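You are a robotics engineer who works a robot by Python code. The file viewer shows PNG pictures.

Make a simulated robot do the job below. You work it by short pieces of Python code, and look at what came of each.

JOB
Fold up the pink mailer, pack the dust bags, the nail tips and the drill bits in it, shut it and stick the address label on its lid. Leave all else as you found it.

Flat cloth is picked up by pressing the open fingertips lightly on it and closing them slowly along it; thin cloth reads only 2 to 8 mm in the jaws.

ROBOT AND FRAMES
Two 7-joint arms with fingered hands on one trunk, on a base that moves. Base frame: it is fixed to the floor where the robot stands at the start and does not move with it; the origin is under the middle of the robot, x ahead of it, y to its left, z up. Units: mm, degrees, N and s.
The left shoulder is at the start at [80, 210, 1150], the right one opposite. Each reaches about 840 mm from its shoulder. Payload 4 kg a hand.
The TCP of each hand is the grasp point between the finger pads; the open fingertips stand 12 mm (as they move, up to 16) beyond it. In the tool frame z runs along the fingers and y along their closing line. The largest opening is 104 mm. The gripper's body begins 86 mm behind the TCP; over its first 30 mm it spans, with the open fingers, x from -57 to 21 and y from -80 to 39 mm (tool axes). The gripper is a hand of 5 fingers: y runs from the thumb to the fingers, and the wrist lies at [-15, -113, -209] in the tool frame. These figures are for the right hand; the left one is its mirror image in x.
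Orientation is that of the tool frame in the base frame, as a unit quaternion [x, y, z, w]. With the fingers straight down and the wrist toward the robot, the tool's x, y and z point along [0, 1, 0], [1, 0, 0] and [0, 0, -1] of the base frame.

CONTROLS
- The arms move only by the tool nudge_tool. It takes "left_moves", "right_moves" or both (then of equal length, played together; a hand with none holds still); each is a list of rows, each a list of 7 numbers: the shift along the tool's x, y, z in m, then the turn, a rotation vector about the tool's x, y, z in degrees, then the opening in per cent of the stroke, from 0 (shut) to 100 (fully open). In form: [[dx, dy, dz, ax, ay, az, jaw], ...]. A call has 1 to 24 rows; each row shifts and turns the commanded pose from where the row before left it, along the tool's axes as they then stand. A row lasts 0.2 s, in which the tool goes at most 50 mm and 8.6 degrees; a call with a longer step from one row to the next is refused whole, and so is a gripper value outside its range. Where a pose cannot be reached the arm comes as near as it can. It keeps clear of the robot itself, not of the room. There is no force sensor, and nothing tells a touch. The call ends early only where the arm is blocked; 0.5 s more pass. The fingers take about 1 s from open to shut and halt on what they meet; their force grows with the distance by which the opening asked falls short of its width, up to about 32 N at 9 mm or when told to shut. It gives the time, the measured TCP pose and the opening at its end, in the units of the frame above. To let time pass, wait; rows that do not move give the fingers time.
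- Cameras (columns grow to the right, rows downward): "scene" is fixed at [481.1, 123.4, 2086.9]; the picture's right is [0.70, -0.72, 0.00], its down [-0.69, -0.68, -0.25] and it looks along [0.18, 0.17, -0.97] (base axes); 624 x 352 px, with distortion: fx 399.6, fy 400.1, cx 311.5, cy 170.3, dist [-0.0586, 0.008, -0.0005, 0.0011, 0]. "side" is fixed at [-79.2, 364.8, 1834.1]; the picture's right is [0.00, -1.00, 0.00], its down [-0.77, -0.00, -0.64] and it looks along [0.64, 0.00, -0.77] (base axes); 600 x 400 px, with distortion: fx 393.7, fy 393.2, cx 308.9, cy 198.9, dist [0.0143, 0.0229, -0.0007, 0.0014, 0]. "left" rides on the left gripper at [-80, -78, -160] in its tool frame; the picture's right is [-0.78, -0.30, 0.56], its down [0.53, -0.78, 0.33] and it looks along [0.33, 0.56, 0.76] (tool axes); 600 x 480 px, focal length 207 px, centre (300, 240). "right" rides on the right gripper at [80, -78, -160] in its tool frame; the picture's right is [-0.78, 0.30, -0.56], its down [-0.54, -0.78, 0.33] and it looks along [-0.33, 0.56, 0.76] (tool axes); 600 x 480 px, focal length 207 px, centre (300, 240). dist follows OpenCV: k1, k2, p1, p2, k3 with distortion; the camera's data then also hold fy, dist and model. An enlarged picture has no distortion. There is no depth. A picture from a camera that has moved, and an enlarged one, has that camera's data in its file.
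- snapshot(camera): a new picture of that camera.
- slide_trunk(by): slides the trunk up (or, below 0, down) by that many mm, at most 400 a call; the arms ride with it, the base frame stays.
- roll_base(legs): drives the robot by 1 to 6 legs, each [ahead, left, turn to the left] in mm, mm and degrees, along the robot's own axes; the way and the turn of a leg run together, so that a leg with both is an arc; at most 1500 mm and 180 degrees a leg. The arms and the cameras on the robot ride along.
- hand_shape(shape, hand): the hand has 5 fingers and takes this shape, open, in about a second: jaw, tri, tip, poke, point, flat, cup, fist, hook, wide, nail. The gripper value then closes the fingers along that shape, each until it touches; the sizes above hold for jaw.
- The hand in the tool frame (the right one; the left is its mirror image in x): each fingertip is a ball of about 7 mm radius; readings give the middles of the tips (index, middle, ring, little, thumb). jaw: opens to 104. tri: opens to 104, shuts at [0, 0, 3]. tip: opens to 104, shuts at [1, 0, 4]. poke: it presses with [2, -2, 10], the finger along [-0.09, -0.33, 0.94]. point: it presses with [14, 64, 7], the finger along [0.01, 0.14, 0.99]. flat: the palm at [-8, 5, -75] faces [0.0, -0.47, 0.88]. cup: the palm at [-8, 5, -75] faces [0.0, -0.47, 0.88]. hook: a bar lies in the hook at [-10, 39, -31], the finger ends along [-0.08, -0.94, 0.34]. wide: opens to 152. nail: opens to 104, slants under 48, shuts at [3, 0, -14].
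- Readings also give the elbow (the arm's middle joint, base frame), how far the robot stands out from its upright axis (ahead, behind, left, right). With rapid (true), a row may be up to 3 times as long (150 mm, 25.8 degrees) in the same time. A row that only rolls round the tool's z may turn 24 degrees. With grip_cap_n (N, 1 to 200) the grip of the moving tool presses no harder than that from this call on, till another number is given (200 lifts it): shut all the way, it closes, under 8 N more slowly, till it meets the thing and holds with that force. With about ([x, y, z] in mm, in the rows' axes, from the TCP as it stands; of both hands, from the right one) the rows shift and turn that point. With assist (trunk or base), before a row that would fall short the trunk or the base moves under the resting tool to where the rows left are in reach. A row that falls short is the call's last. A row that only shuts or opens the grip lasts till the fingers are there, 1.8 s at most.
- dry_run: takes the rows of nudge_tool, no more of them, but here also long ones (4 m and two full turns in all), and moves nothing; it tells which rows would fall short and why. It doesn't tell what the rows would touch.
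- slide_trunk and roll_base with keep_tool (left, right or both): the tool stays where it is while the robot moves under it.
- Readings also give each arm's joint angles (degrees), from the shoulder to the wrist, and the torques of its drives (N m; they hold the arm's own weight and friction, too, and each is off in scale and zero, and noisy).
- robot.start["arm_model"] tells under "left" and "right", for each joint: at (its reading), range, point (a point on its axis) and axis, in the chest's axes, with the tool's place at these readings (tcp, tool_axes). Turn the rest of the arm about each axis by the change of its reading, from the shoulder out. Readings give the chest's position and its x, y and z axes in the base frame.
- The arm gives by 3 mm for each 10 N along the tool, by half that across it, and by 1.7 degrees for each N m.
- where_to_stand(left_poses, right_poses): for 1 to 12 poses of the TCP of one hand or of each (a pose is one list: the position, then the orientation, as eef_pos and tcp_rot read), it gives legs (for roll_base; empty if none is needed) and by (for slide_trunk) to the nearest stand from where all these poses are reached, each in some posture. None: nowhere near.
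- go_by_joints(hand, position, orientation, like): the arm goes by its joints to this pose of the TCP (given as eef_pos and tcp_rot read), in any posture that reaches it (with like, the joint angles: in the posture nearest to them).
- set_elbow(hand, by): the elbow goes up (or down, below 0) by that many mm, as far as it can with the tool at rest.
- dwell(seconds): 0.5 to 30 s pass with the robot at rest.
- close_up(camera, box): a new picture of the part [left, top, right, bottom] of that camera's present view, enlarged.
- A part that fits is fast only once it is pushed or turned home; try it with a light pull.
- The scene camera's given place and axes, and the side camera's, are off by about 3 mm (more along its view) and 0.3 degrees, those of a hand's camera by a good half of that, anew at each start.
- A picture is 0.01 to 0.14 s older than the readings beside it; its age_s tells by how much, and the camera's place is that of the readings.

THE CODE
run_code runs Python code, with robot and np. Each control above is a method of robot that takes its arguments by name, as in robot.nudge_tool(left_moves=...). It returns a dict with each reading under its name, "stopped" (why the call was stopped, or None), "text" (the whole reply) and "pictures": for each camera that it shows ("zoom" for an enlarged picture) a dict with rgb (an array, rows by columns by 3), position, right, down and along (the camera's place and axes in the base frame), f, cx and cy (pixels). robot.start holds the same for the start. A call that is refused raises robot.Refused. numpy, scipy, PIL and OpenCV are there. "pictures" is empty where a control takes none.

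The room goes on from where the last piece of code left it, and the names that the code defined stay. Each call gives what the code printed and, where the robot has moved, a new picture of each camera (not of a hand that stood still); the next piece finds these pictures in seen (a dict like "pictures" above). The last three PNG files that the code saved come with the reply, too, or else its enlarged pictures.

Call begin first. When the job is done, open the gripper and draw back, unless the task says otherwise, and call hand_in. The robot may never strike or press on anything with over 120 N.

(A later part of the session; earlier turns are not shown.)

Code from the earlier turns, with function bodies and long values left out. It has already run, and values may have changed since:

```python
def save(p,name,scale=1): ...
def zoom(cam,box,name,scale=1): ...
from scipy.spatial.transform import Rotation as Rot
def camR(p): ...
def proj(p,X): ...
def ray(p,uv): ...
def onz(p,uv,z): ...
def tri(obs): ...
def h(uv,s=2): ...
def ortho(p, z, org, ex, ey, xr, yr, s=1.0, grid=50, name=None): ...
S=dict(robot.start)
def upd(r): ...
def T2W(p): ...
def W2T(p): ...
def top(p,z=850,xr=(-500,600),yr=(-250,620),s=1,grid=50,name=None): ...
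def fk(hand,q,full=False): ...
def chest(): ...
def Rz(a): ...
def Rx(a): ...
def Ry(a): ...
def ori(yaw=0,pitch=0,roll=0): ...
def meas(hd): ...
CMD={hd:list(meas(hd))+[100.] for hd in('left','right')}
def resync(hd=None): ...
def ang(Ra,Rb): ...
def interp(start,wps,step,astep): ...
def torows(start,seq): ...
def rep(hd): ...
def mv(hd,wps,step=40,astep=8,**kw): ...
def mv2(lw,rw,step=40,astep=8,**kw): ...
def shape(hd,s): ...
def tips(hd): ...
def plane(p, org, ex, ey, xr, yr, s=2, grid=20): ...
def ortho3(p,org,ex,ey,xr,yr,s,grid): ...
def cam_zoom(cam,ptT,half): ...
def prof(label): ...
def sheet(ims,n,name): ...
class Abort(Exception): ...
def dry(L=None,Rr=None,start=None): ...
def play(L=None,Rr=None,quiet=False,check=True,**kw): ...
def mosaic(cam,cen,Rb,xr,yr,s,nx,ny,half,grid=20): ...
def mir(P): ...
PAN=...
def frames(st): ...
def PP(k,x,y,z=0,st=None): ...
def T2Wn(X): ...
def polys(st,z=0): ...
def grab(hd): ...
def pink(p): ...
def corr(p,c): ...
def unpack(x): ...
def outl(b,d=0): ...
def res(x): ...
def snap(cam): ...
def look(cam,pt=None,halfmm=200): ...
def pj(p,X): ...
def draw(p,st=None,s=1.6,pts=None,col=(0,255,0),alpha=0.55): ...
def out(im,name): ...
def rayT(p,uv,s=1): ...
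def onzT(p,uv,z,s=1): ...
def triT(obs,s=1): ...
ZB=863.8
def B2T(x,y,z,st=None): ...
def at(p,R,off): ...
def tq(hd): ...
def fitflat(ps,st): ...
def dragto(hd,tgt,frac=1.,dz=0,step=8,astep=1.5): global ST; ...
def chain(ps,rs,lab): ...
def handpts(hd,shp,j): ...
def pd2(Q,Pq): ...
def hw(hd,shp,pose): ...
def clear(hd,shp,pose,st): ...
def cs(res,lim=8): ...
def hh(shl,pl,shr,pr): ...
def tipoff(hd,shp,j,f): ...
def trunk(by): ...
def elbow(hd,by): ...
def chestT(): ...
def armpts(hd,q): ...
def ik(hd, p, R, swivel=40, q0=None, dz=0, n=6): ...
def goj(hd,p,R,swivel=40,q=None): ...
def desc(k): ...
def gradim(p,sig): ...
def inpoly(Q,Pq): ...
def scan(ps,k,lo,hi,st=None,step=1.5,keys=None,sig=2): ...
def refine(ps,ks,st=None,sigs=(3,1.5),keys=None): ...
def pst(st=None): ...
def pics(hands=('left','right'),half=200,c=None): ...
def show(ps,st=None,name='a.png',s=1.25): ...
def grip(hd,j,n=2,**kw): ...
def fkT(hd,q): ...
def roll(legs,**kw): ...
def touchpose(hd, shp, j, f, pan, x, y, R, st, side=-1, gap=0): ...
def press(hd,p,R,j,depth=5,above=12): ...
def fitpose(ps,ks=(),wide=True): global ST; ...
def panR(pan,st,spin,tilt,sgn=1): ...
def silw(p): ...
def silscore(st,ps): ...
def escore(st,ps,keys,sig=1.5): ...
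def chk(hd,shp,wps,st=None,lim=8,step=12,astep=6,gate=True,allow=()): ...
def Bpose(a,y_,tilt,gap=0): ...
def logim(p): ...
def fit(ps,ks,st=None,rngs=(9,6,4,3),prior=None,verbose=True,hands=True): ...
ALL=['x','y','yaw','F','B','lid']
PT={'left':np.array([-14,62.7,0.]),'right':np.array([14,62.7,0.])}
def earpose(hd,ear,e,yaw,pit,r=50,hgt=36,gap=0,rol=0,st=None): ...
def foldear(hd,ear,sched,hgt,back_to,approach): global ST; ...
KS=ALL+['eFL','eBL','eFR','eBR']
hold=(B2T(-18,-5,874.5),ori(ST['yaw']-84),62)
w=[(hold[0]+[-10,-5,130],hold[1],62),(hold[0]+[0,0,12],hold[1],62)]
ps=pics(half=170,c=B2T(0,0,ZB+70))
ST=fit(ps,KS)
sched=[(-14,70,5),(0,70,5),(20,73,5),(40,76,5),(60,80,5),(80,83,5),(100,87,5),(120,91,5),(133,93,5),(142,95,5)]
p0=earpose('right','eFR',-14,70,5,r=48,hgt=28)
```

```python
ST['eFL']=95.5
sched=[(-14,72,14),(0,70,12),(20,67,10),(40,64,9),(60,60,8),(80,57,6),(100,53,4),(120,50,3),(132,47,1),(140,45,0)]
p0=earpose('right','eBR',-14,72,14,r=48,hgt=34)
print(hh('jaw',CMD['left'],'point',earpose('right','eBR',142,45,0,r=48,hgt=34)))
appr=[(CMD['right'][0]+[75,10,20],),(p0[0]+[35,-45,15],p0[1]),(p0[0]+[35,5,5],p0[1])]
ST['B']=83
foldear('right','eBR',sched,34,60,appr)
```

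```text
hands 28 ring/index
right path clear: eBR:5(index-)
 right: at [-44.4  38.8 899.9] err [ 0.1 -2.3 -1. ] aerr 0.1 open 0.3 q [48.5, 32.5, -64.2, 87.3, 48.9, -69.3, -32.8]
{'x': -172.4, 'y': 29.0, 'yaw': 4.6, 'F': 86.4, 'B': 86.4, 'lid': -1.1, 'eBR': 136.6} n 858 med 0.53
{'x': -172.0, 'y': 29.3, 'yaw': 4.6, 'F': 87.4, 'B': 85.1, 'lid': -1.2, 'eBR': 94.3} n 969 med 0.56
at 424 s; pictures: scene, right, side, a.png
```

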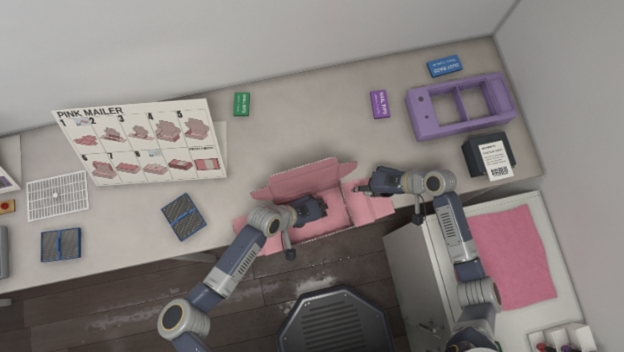

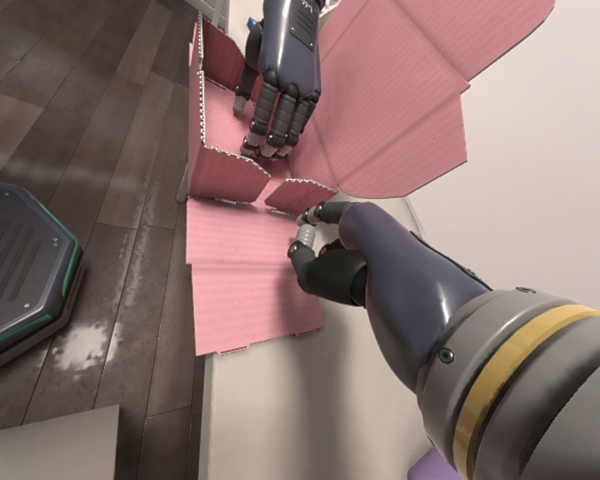

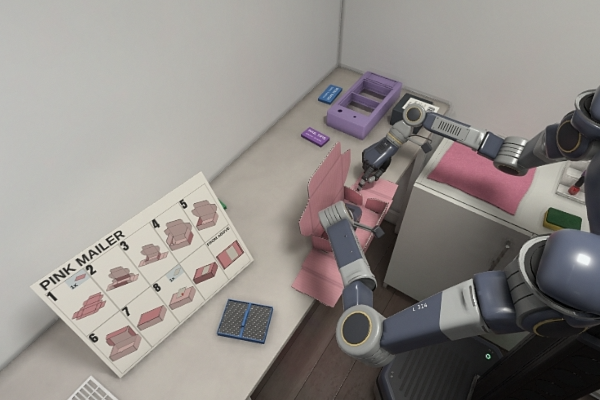

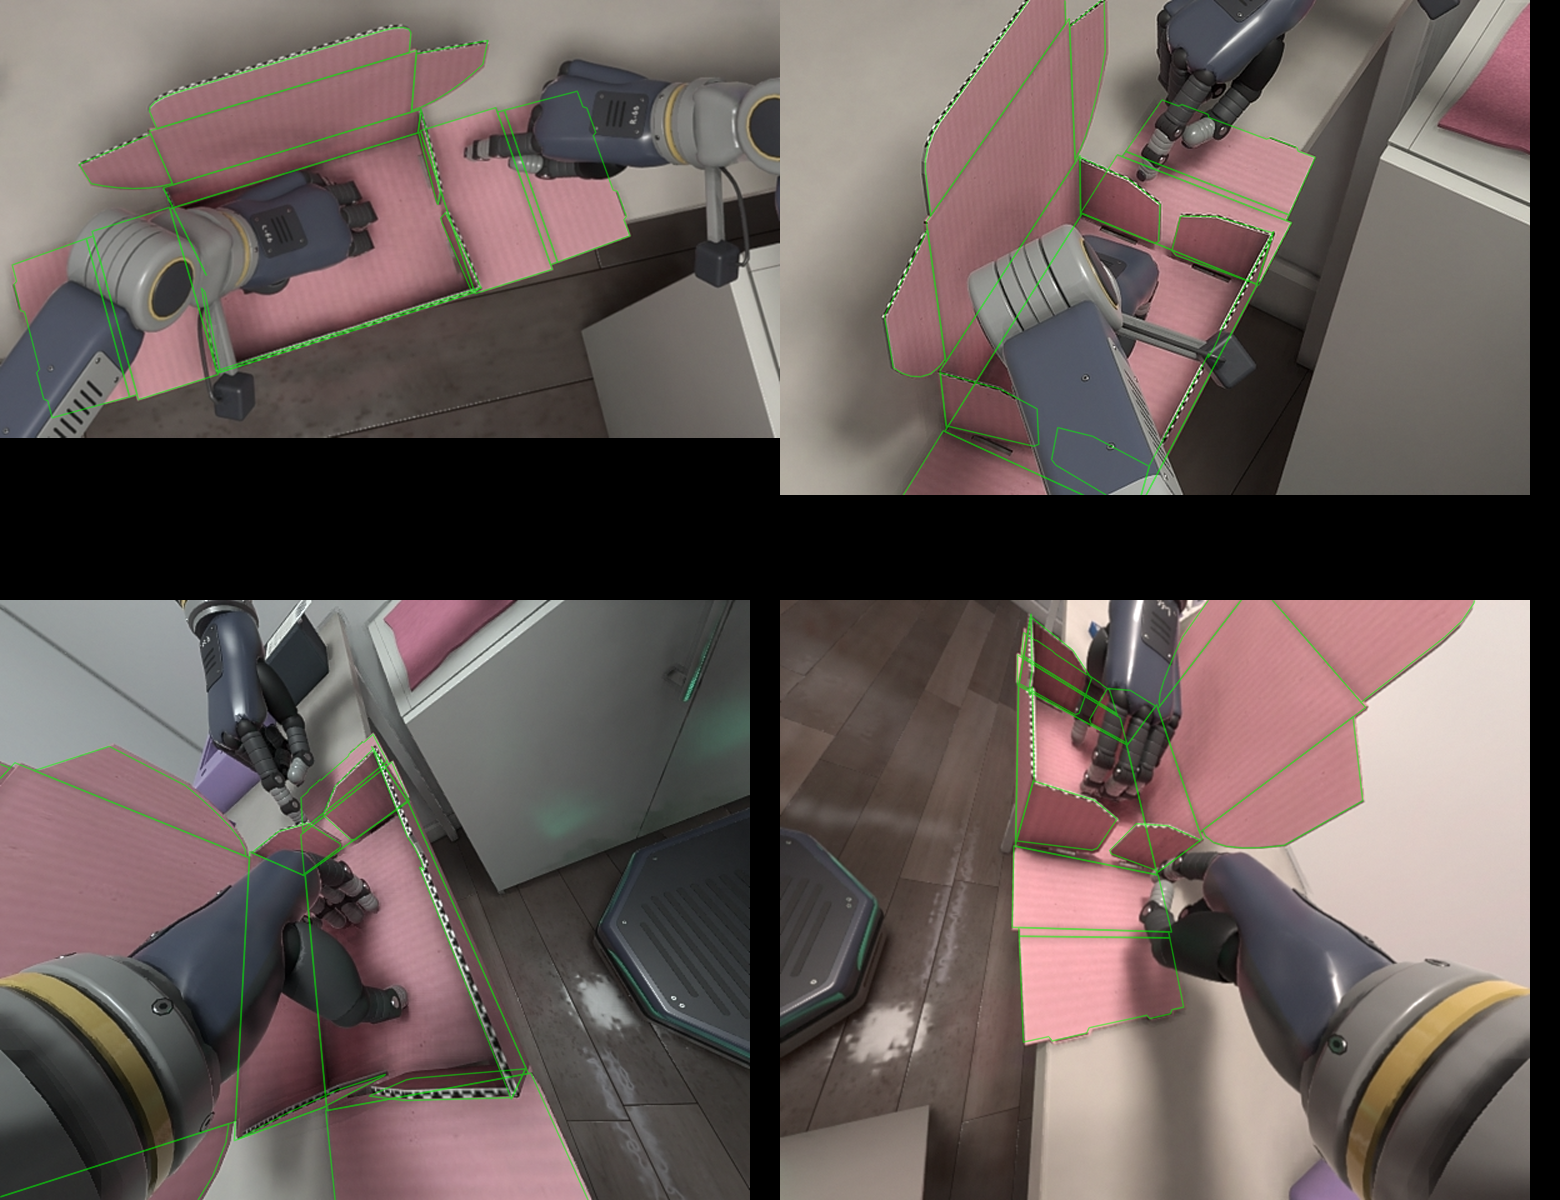

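```python
mv('right',[(CMD['right'][0]+[50,-20,50],),([60,-90,1000],ori(45,20))],step=25)
hold=(B2T(-42,-2,874.5),ori(ST['yaw']-84),40)
mv('left',[(CMD['left'][0]+[0,0,18],)],step=6,quiet=True)
w=[(hold[0]+[0,0,12],hold[1],40)]; chk('left','jaw',w,lim=15); press('left',*hold,depth=7)
def side_R(hd,yaw,pit=0):
    # index points ahead, thumb side up
    sg=1 if hd=='right' else -1
    R=np.array([[0,0,sg],[sg,0,0],[0,1,0]],float).T
    return Rz(ST['yaw']+sg*yaw)@Rx(-pit)@R
print(np.linalg.det(side_R('right',20)),np.linalg.det(side_R('left',20)))
def sidest(sd,s,t=0): return dict(ST,**{'s'+sd:s,'p'+sd:t/2,'i'+sd:t/2})
def fingerpose(hd,pan,x,y,R,st,gap=0): return (at(PP(pan,x,y,-(8.3+gap),st),R,PT[hd]),R,100)
plan=[]
for s_,y_,pit in[(-10,-61,0),(0,-61,0),(15,-60,0),(30,-56,3),(45,-54,6),(60,-54,10),(75,-54,14),(90,-54,18)]:
    st=sidest('R',s_); pose=fingerpose('right','sR',107.8+56,y_,side_R('right',20,pit),st); plan.append(pose)
    q,e,sw=ik('right',pose[0],pose[1],45,n=2)
    print(s_,cs(clear('right','point',pose,sidest('R',max(0,s_))),14),'|',cs(clear('left','jaw',hold,st),8),q.round(),round(e),round(sw))
for t in(0,30,60,90,120,150): print(t,cs(clear('left','jaw',hold,sidest('R',90,t)),25))
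```

```text
right: at [ 60.2 -91.4 999.1] err [ 0.2 -1.4 -0.9] aerr 0.3 open 0.3 q [96.0, 4.6, -54.3, 116.7, 62.5, -100.9, -62.0]
left path clear: eFL:11(thumb+) base:12(index+) table:14(index) eBL:15(thumb+)
 left: at [-213.    24.6  874.9] err [0.7 0.7 7.4] aerr 0.3 open 42.1 q [31.8, 54.8, -88.5, 72.2, 82.7, -53.1, -48.1]
dtorque [-0.1 -3.1 -3.6 -1.7 -0.6 -0.6 -0.1] [870.7 871.  875.  886.8 871.2]
1.0 1.0
-10 sR:9(index-) table:10(index) pR:12(index-) | base:-0(index+) table:2(index) [-103.  -17.   31.   60.   93.   81.   45.] 0 30
0 sR:-0(index-) pR:3(index-) iR:8(index-) table:9(index) | base:-0(index+) table:2(index) [-103.  -19.   30.   63.   95.   82.   43.] 0 32
15 sR:0(index-) pR:3(index-) iR:8(index-) table:10(index) | base:-0(index+) table:2(index) [-103.  -21.   29.   67.   96.   82.   41.] 0 33
30 sR:-0(index-) pR:3(index-) iR:7(index-) | base:-0(index+) table:2(index) [-103.  -23.   29.   74.  100.   82.   34.] 0 34
45 sR:-0(index-) pR:3(index-) iR:7(index-) | base:-0(index+) table:2(index) [-103.  -24.   29.   80.  104.   81.   27.] 0 33
60 sR:-0(index-) pR:4(index-) iR:8(index-) | base:-0(index+) table:2(index) [-103.  -25.   29.   85.  108.   81.   19.] 0 30
75 sR:-0(index-) pR:4(index-) iR:8(index-) F:9(thumb-) eFR:10(thumb-) | base:-0(index+) table:2(index) [-103.  -24.   30.   90.  111.   81.   11.] 0 27
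90 sR:-0(index-) eFR:4(index-) pR:5(index-) F:8(thumb-) iR:9(index-) | base:-0(index+) table:2(index) [-83. -18.  19.  92. 107.  74.   1.] 0 12
0 base:-0(index+) table:2(index) eFL:9(thumb+) eBL:14(thumb+) B:18(little+) lid:19(little+)
30 base:-0(index+) table:2(index) eFL:9(thumb+) eBL:14(thumb+) B:18(little+) lid:19(little+)
60 base:-0(index+) table:2(index) eFL:9(thumb+) eBL:14(thumb+) B:18(little+) lid:19(little+)
90 base:-0(index+) table:2(index) eFL:9(thumb+) eBL:14(thumb+) B:18(little+) lid:19(little+)
120 base:-0(index+) table:2(index) eFL:9(thumb+) eBL:14(thumb+) B:18(little+) lid:19(little+)
150 base:-0(index+) table:2(index) eFL:9(thumb+) eBL:14(thumb+) B:18(little+) lid:19(little+)
at 429 s; pictures: scene, right, left, side
```

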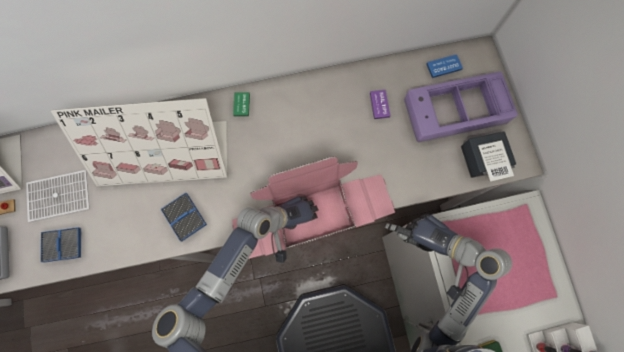

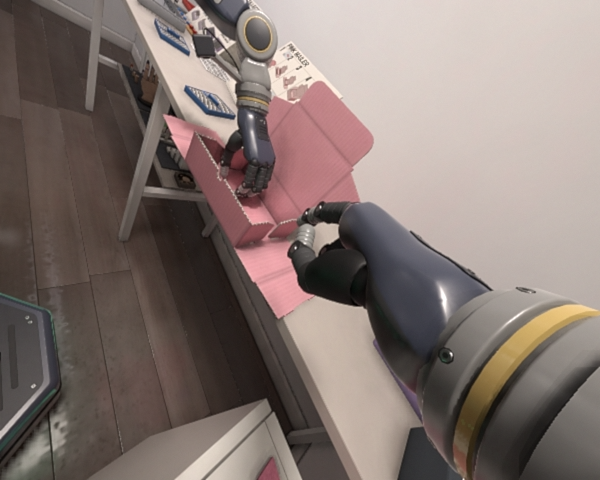

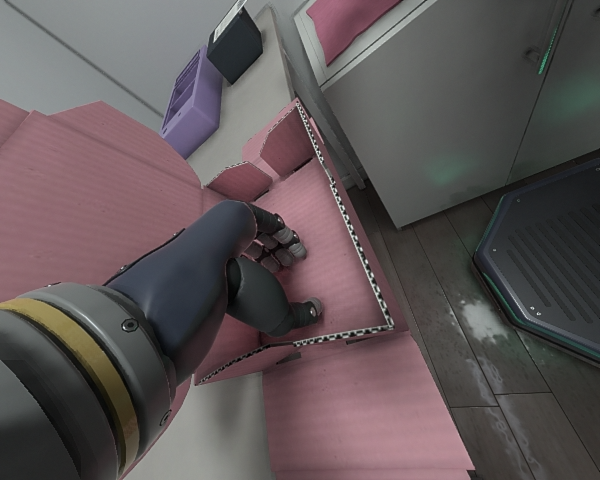

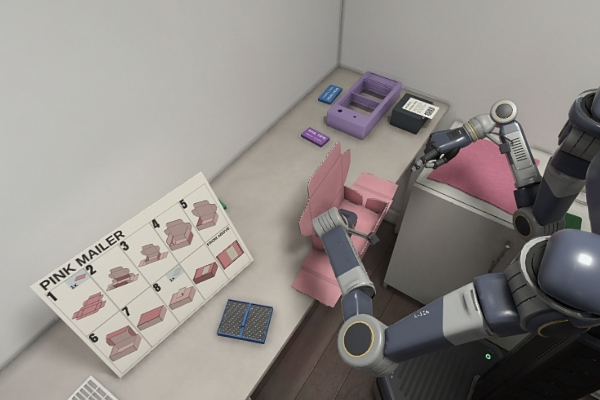

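```python
mv2([(CMD['left'][0]+[0,0,20],),(CMD['left'][0]+[0,-15,115],)],[([60,-10,1030],ori(45,20))],step=20)
roll([[-85,0,0]])
w=[(hold[0]+[0,-8,110],hold[1],40),(hold[0]+[0,0,12],hold[1],40)]; chk('left','jaw',w,lim=15); mv('left',w[:1]); press('left',*hold,depth=7)
pre=(plan[0][0]+[0,-45,0],plan[0][1],100)
appr=[(pre[0]+[10,-10,110],side_R('right',30,20)),pre]
chk('right','point',appr+plan[:1],lim=20)
q0=None
for pose in appr+plan[::2]:
    q0,e,sw=ik('right',pose[0],pose[1],40,q0=q0,n=2); print(q0.round(),round(e),round(sw))
print(dry(Rr=interp(CMD['right'],appr+plan,50,15)))
```

```text
left: at [-214.3    7.3  983.3] err [-0.6 -1.6  0.8] aerr 0.1 open 39.9 q [35.3, 65.2, -84.4, 87.3, 84.7, -62.1, -34.4]
 right: at [  58.5  -10.2 1028.8] err [-1.5 -0.2 -1.2] aerr 0.2 open 0.3 q [73.9, 25.3, -49.9, 106.7, 68.8, -85.4, -47.1]
base [-179.2 -554.4    0. ] 0.30000000000000426
left path clear: eFL:11(thumb+) base:12(index+) table:14(index) eBL:15(thumb+)
 left: at [-213.9   15.4  983. ] err [-0.2 -0.5 -1.5] aerr 0.1 open 39.9 q [22.6, 69.4, -77.0, 61.7, 93.0, -64.9, -49.4]
 left: at [-212.7   25.6  874.4] err [1.  1.7 6.9] aerr 0.1 open 41.1 q [16.0, 59.7, -75.9, 45.4, 92.5, -57.5, -64.2]
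dtorque [-0.2 -4.3 -2.9 -1.7 -0.6 -0.1 -0.1] [870.2 870.4 874.4 886.2 870.8]
right path clear: sR:9(index-) table:10(index) pR:12(index-) iR:15(index-)
[-66. -29.  24. 106. -67. -46. 168.] 0 25
[-103.  -13.   43.   57.   85.   72.   45.] 0 26
[-103.   -3.   67.   52.   63.   58.   49.] 0 8
[-103.  -10.   58.   60.   76.   60.   42.] 0 19
[-103.  -14.   53.   72.   93.   60.   24.] 0 24
[-103.  -14.   52.   82.  105.   60.    4.] 0 20
[]
at 437 s; pictures: scene, right, side
```

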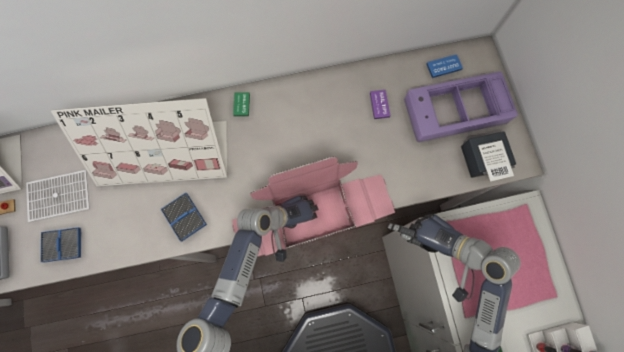

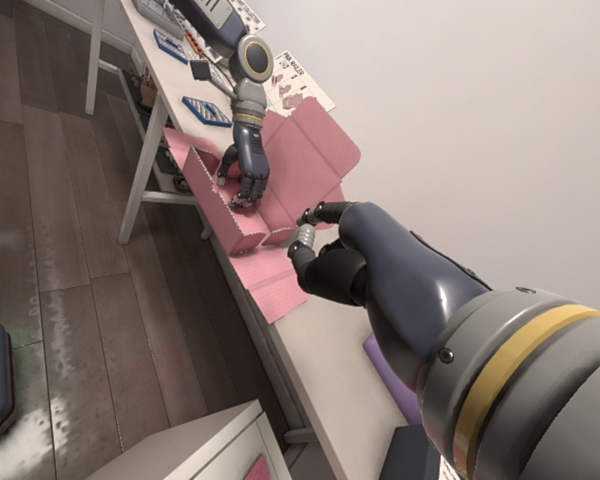

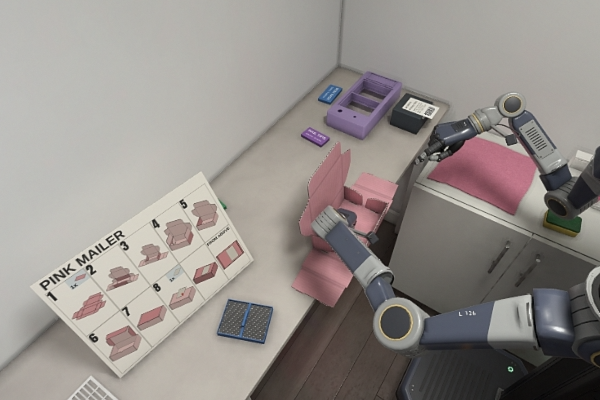

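```python
ps=pics(half=190,c=B2T(50,0,ZB+60)); ST=fit(ps,ALL+['eFR','eBR'])
plan=[fingerpose('right','sR',107.8+56,y_,side_R('right',20,pit),sidest('R',s_)) for s_,y_,pit in[(-10,-61,0),(0,-61,0),(15,-60,0),(30,-56,3),(45,-54,6),(60,-54,10),(75,-54,14),(90,-54,18)]]
mv('right',appr,step=25); print(W2T(S['right_elbow']),tips('right')[0]-(pre[0]+pre[1]@PT['right']))
mv('right',plan[:1],step=10); mv('right',plan[1:6],step=7,astep=4); print(W2T(S['right_elbow']))
ps=pics(half=190,c=B2T(50,0,ZB+60)); ST['sR']=scan(ps,'sR',0,80); ST=fit(ps,ALL+['eFR','eBR','sR','iR']); show(ps,ST)
```

```text
{'x': -172.1, 'y': 29.0, 'yaw': 4.6, 'F': 84.7, 'B': 84.8, 'lid': -0.8, 'eFR': 96.8, 'eBR': 95.1} n 1215 med 0.61
 right: at [-61.2 -88.1 829. ] err [ 1.8  1.5 -1.7] aerr 0.3 open 0.3 q [96.2, -38.6, -33.2, 56.7, 117.2, -61.4, -80.4]
[-171.3 -462.  1068.5] [ 1.1  1.4 -1.7]
 right: at [-63.4 -44.5 829.8] err [-0.1  0.5 -0.9] aerr 0.3 open 0.3 q [100.0, -34.1, -47.6, 51.5, 127.6, -54.4, -86.0]
 right: at [-81.9 -40.  891.9] err [-0.6  1.7 -1.4] aerr 0.2 open 96.0 q [86.4, -45.8, -46.3, 77.9, 124.2, -31.7, -85.2]
[-196.8 -502.1 1091.5]
{'x': -173.4, 'y': 30.3, 'yaw': 5.4, 'F': 85.7, 'B': 85.1, 'lid': -1.2, 'eFR': 96.6, 'eBR': 95.4, 'sR': 58.1, 'iR': 0.3} n 995 med 0.5
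at 445 s; pictures: scene, right, side, a.png
```

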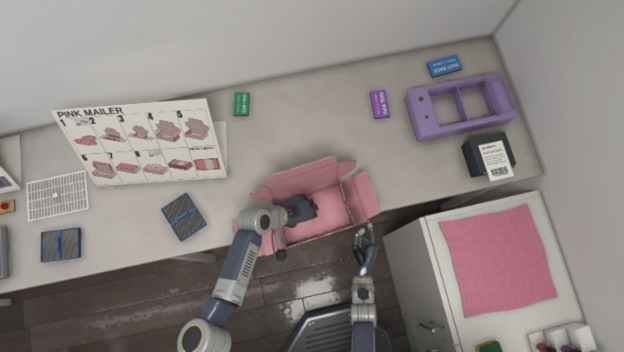

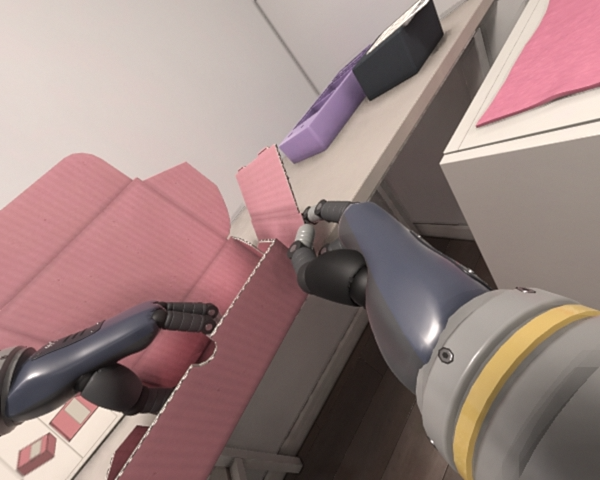

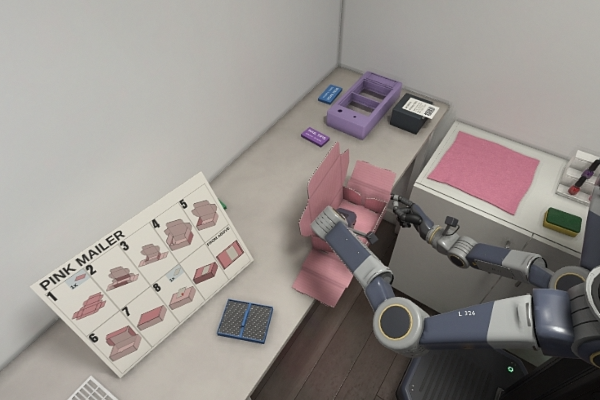

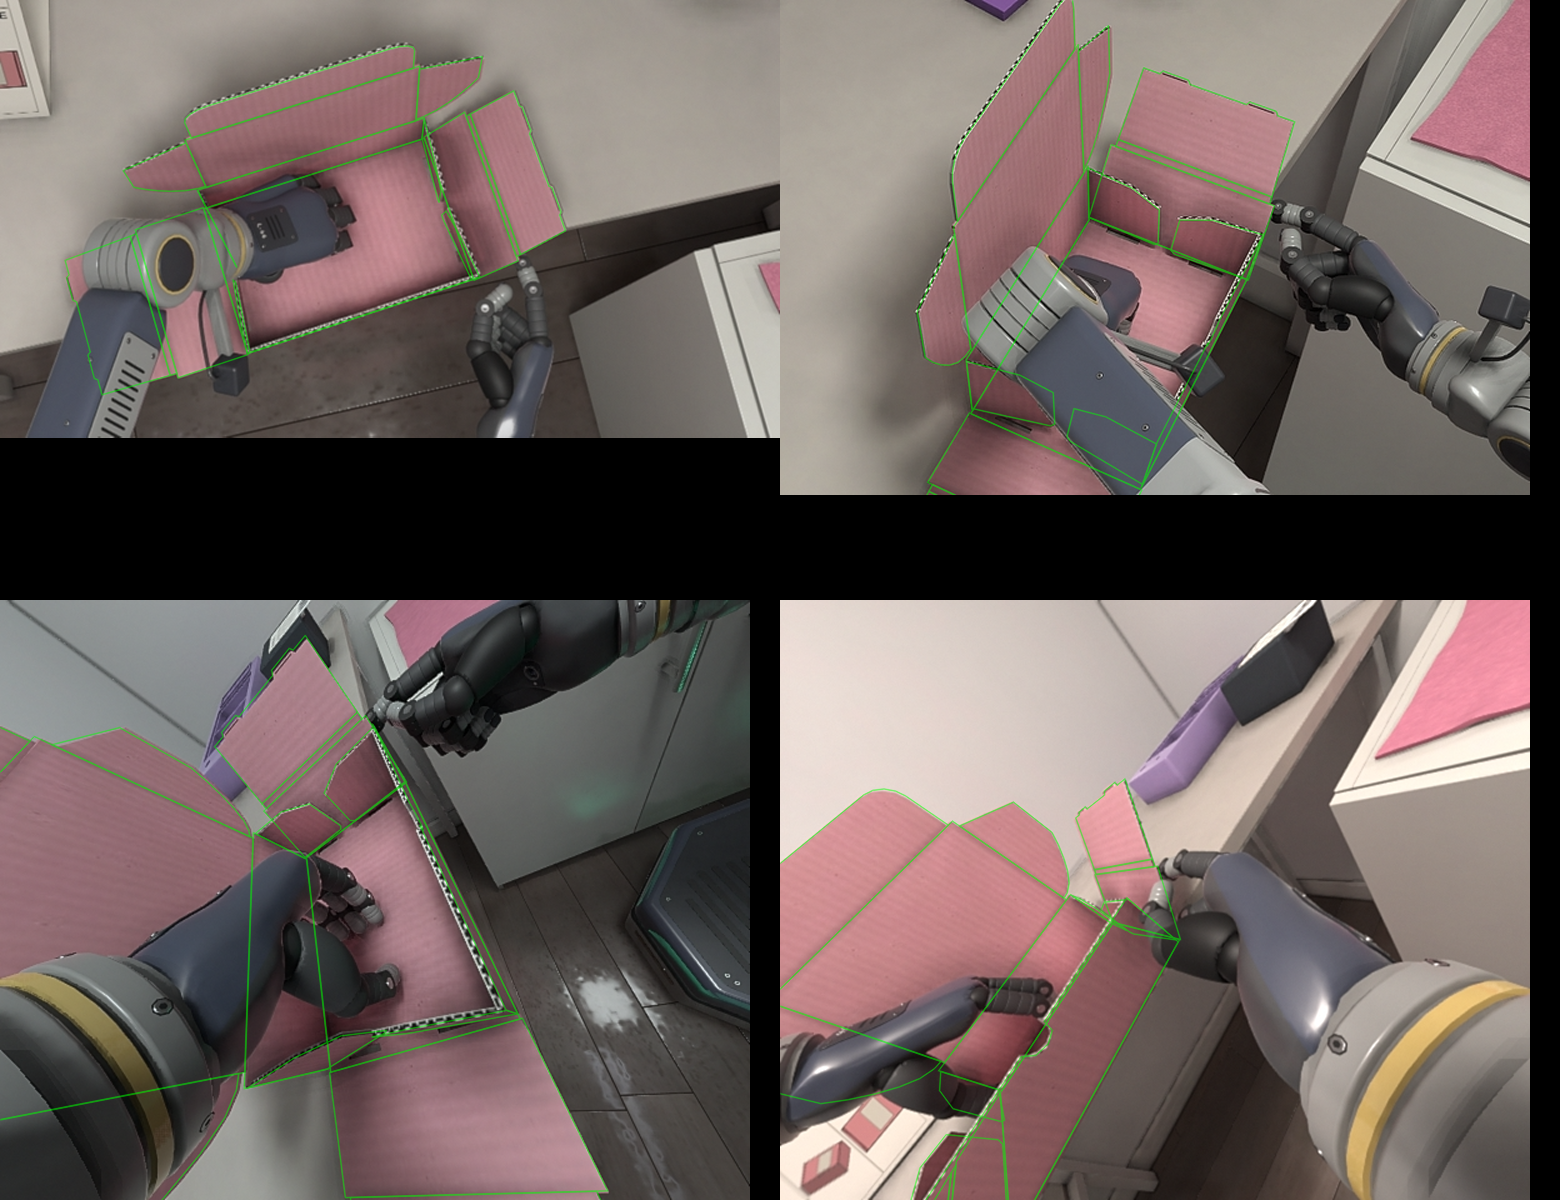

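```python
sch=[(70,0,'sR',107.8+56,-50,14),(84,0,'sR',107.8+56,-48,18),(88,0,'sR',107.8+60,-48,18),(89,0,'iR',179.6+20,-48,20),(90,8,'iR',179.6+44,-48,22),(90,30,'iR',179.6+46,-48,22),(90,55,'iR',179.6+46,-48,22),(90,75,'iR',179.6+46,-48,22),(90,92,'iR',179.6+46,-48,22)]
plan=[]
for s_,t,pan,x_,y_,pit in sch:
    st=sidest('R',s_,t); pose=fingerpose('right',pan,x_,y_,side_R('right',18,pit),st); plan.append(pose)
    print(s_,t,cs(clear('right','point',pose,st),10),hh('jaw',CMD['left'],'point',pose))
print(dry(Rr=interp(CMD['right'],plan,20,15)))
mv('right',plan[:5],step=6,astep=4)
ps=pics(half=190,c=B2T(50,0,ZB+60)); ST.update(sR=88,pR=4,iR=4); ST=fit(ps,ALL+['sR','pR','iR']); show(ps,ST)
```

```text
70 0 sR:-0(index-) pR:3(index-) F:5(thumb-) eFR:5(thumb-) iR:7(index-) hands 114 index/middle
84 0 F:-1(thumb-) sR:-0(index-) eFR:2(thumb+) pR:4(index-) iR:7(index-) hands 105 index/middle
88 0 sR:-0(index-) pR:2(index-) F:2(thumb-) iR:6(index-) eFR:6(thumb+) hands 102 index/middle
89 0 iR:-0(index-) hands 103 index/middle
90 8 iR:-0(index-) hands 101 index/middle
90 30 iR:-0(index-) hands 90 index/middle
90 55 iR:-0(index-) hands 71 index/index
90 75 iR:0(index-) hands 60 index/index
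90 92 iR:0(index-) F:8(middle-) hands 55 index/index
[]
 right: at [-115.7  -36.4  965.4] err [-0.3  0.5 -0.8] aerr 0.3 open 0.1 q [84.2, -62.2, -53.5, 95.6, 114.4, -11.6, -93.0]
{'x': -173.2, 'y': 30.9, 'yaw': 5.3, 'F': 86.4, 'B': 85.6, 'lid': -1.7, 'sR': 84.4, 'pR': 71.3, 'iR': -56.3} n 1041 med 0.56
at 450 s; pictures: scene, right, side, a.png
```

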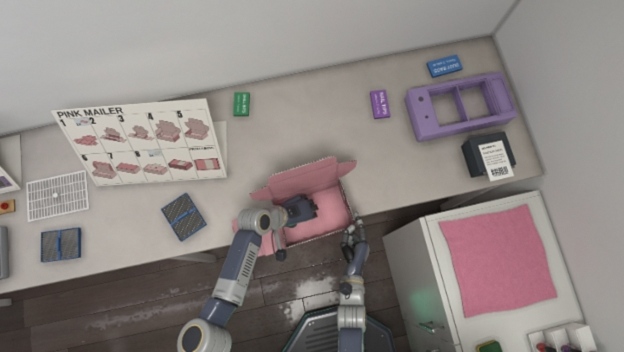

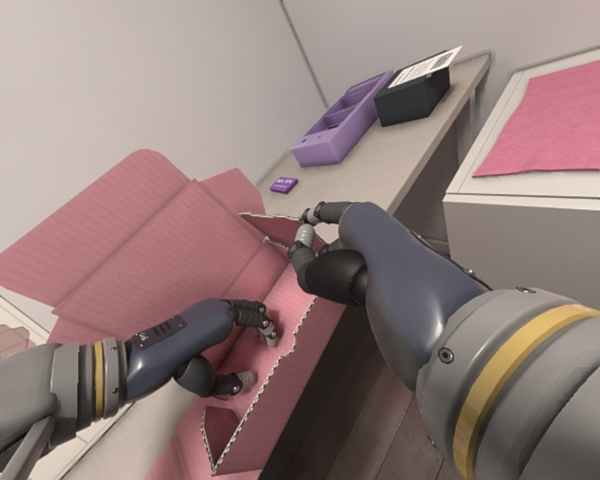

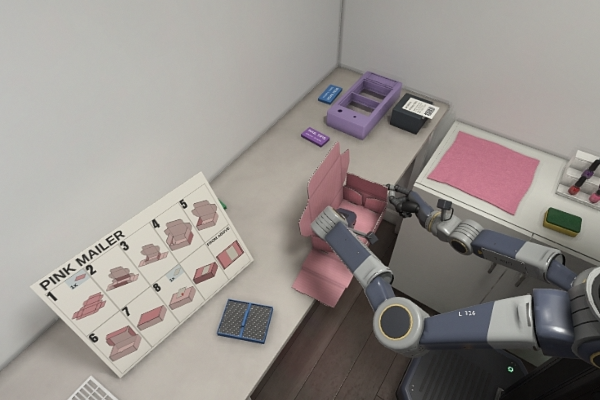

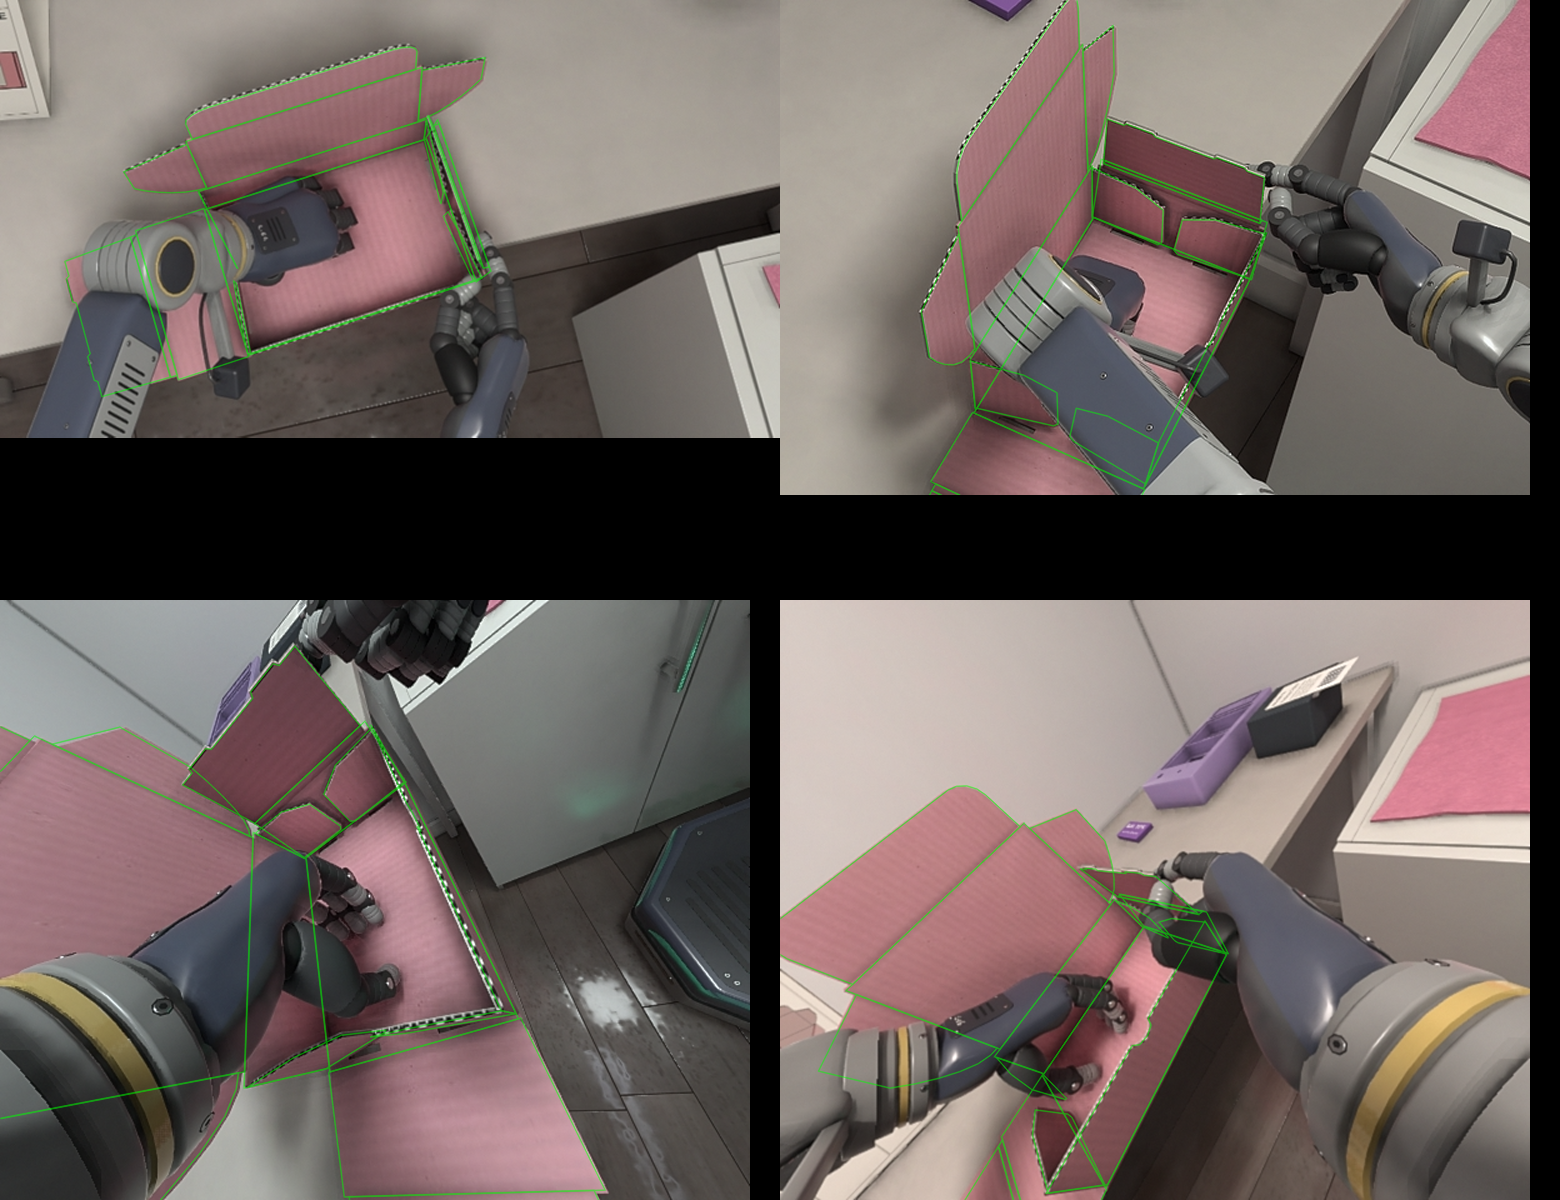

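```python
def frames(st):
    Fm={'base':(Rz(st['yaw'])@Rx(st['rx'])@Ry(st['ry']),np.array([st['x'],st['y'],st['z']],float))}
    for k,(par,pt,ax,_) in PAN.items():
        if par is None: continue
        a=st[k]
        if k[0] in 'pi' and len(k)==2: a=st['t'+k[1]]/2+(st['u'+k[1]] if k[0]=='p' else -st['u'+k[1]])
        Rp,tp=Fm[par]; Rh=Rot.from_rotvec(np.array([*ax,0.])*np.radians(a)).as_matrix(); p=np.array([*pt,st['hz']])
        Fm[k]=(Rp@Rh,Rp@(p-Rh@p)+tp)
    return Fm
ST.update(tR=12,tL=0,uR=0,uL=0,hz=0,pR=0,iR=0,sR=88)
def sidest(sd,s,t=0): return dict(ST,**{'s'+sd:s,'t'+sd:t})
s=fit(ps,ALL+['sR','tR','hz','z','eFR','eBR']); s2=fit(ps,ALL+['sR','tR','hz','eFR','eBR']); show(ps,s2)
```

```text
{'x': -173.4, 'y': 30.7, 'yaw': 5.3, 'F': 85.8, 'B': 84.6, 'lid': -0.7, 'sR': 86.4, 'tR': 16.3, 'hz': -1.0, 'z': 863.4, 'eFR': 95.5, 'eBR': 93.7} n 1001 med 0.59
{'x': -173.4, 'y': 31.0, 'yaw': 5.3, 'F': 85.9, 'B': 84.7, 'lid': -0.8, 'sR': 86.5, 'tR': 15.8, 'hz': -0.9, 'eFR': 94.7, 'eBR': 93.1} n 992 med 0.62
at 450 s; pictures: a.png
```

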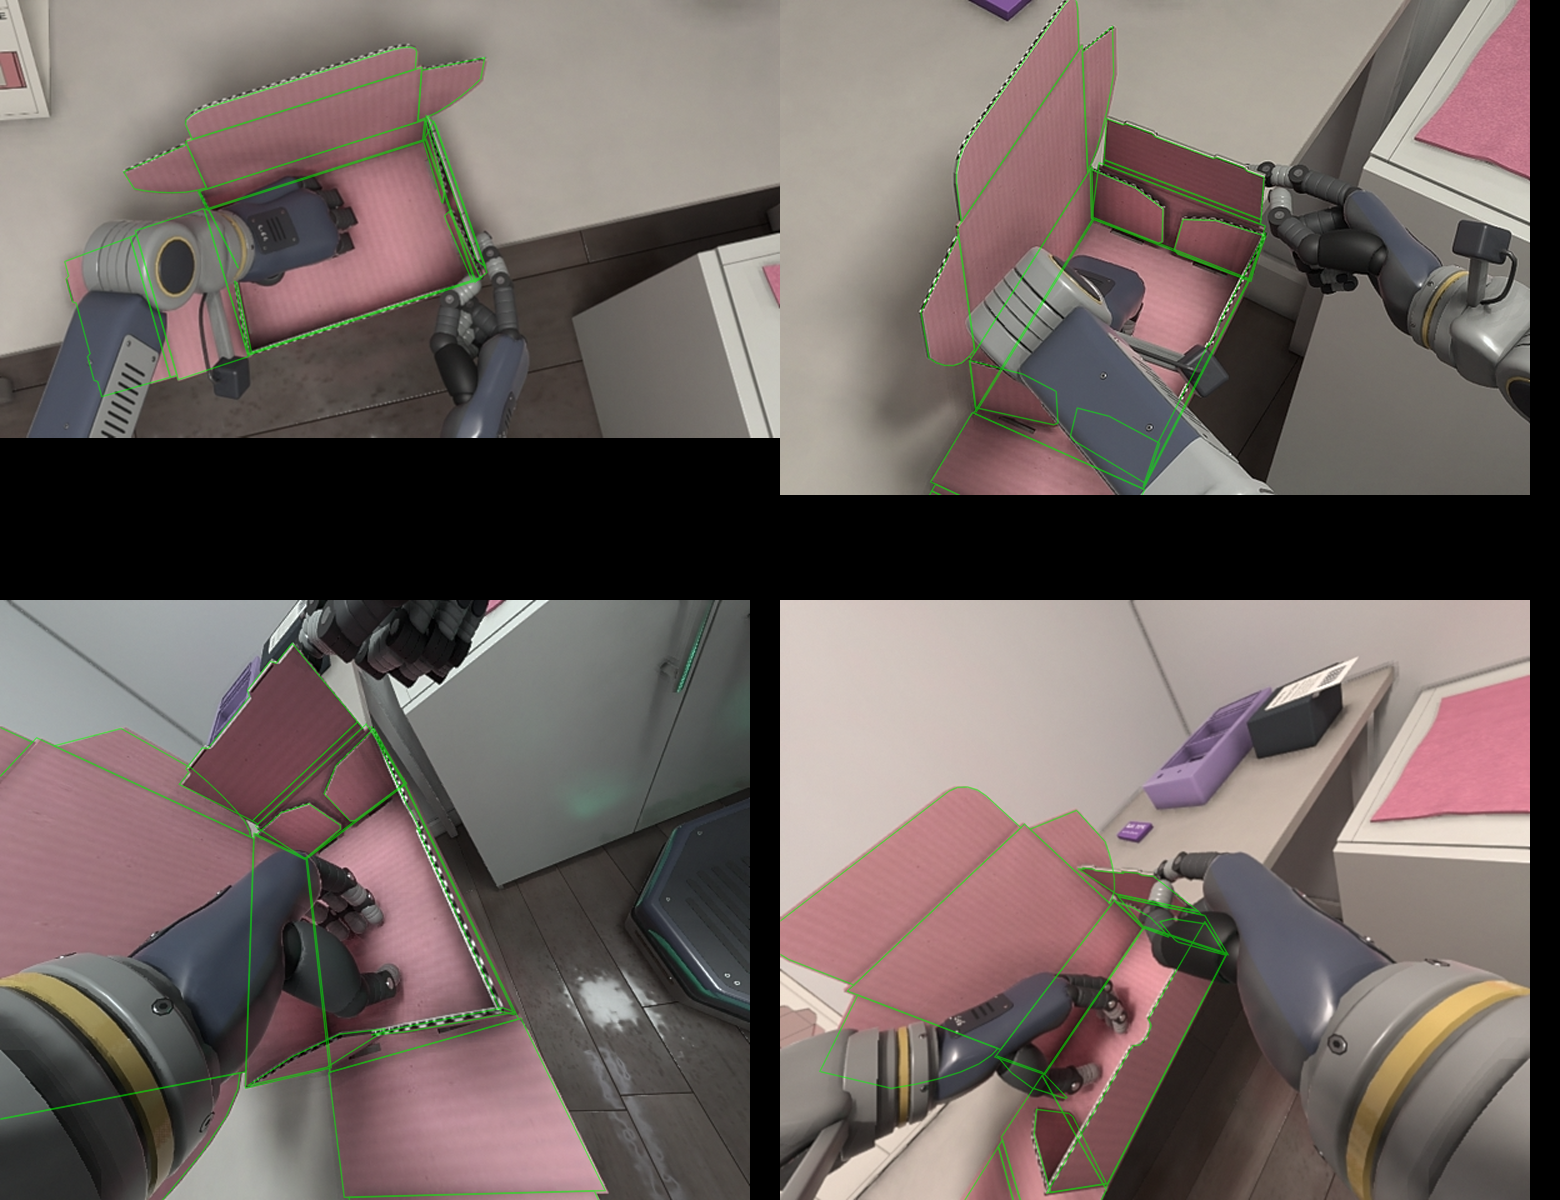

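```python
ST=s2; ST['hz']=-0.7
def ip(s_,t,y_=-48,r=46,hd='right'):
    sd='R' if hd=='right' else 'L'; sg=1 if hd=='right' else -1
    return fingerpose(hd,'i'+sd,sg*(179.6+r),y_,side_R(hd,18,22),sidest(sd,s_,t))
mv('right',[ip(90,t) for t in(30,55,75,92)],step=6,astep=4)
ps=pics(half=190,c=B2T(50,0,ZB+60)); ST.update(sR=88,tR=92); ST=fit(ps,ALL+['sR','tR']); show(ps,ST)
```

```text
right: at [-167.5  -41.6  923.8] err [ 0.1 -0.4 -1.2] aerr 0.4 open 0.1 q [87.9, -64.8, -48.8, 82.1, 132.9, -23.9, -116.9]
{'x': -173.9, 'y': 29.6, 'yaw': 5.1, 'F': 85.7, 'B': 84.1, 'lid': -0.2, 'sR': 89.9, 'tR': 92.5} n 916 med 0.53
at 453 s; pictures: scene, right, side, a.png
```

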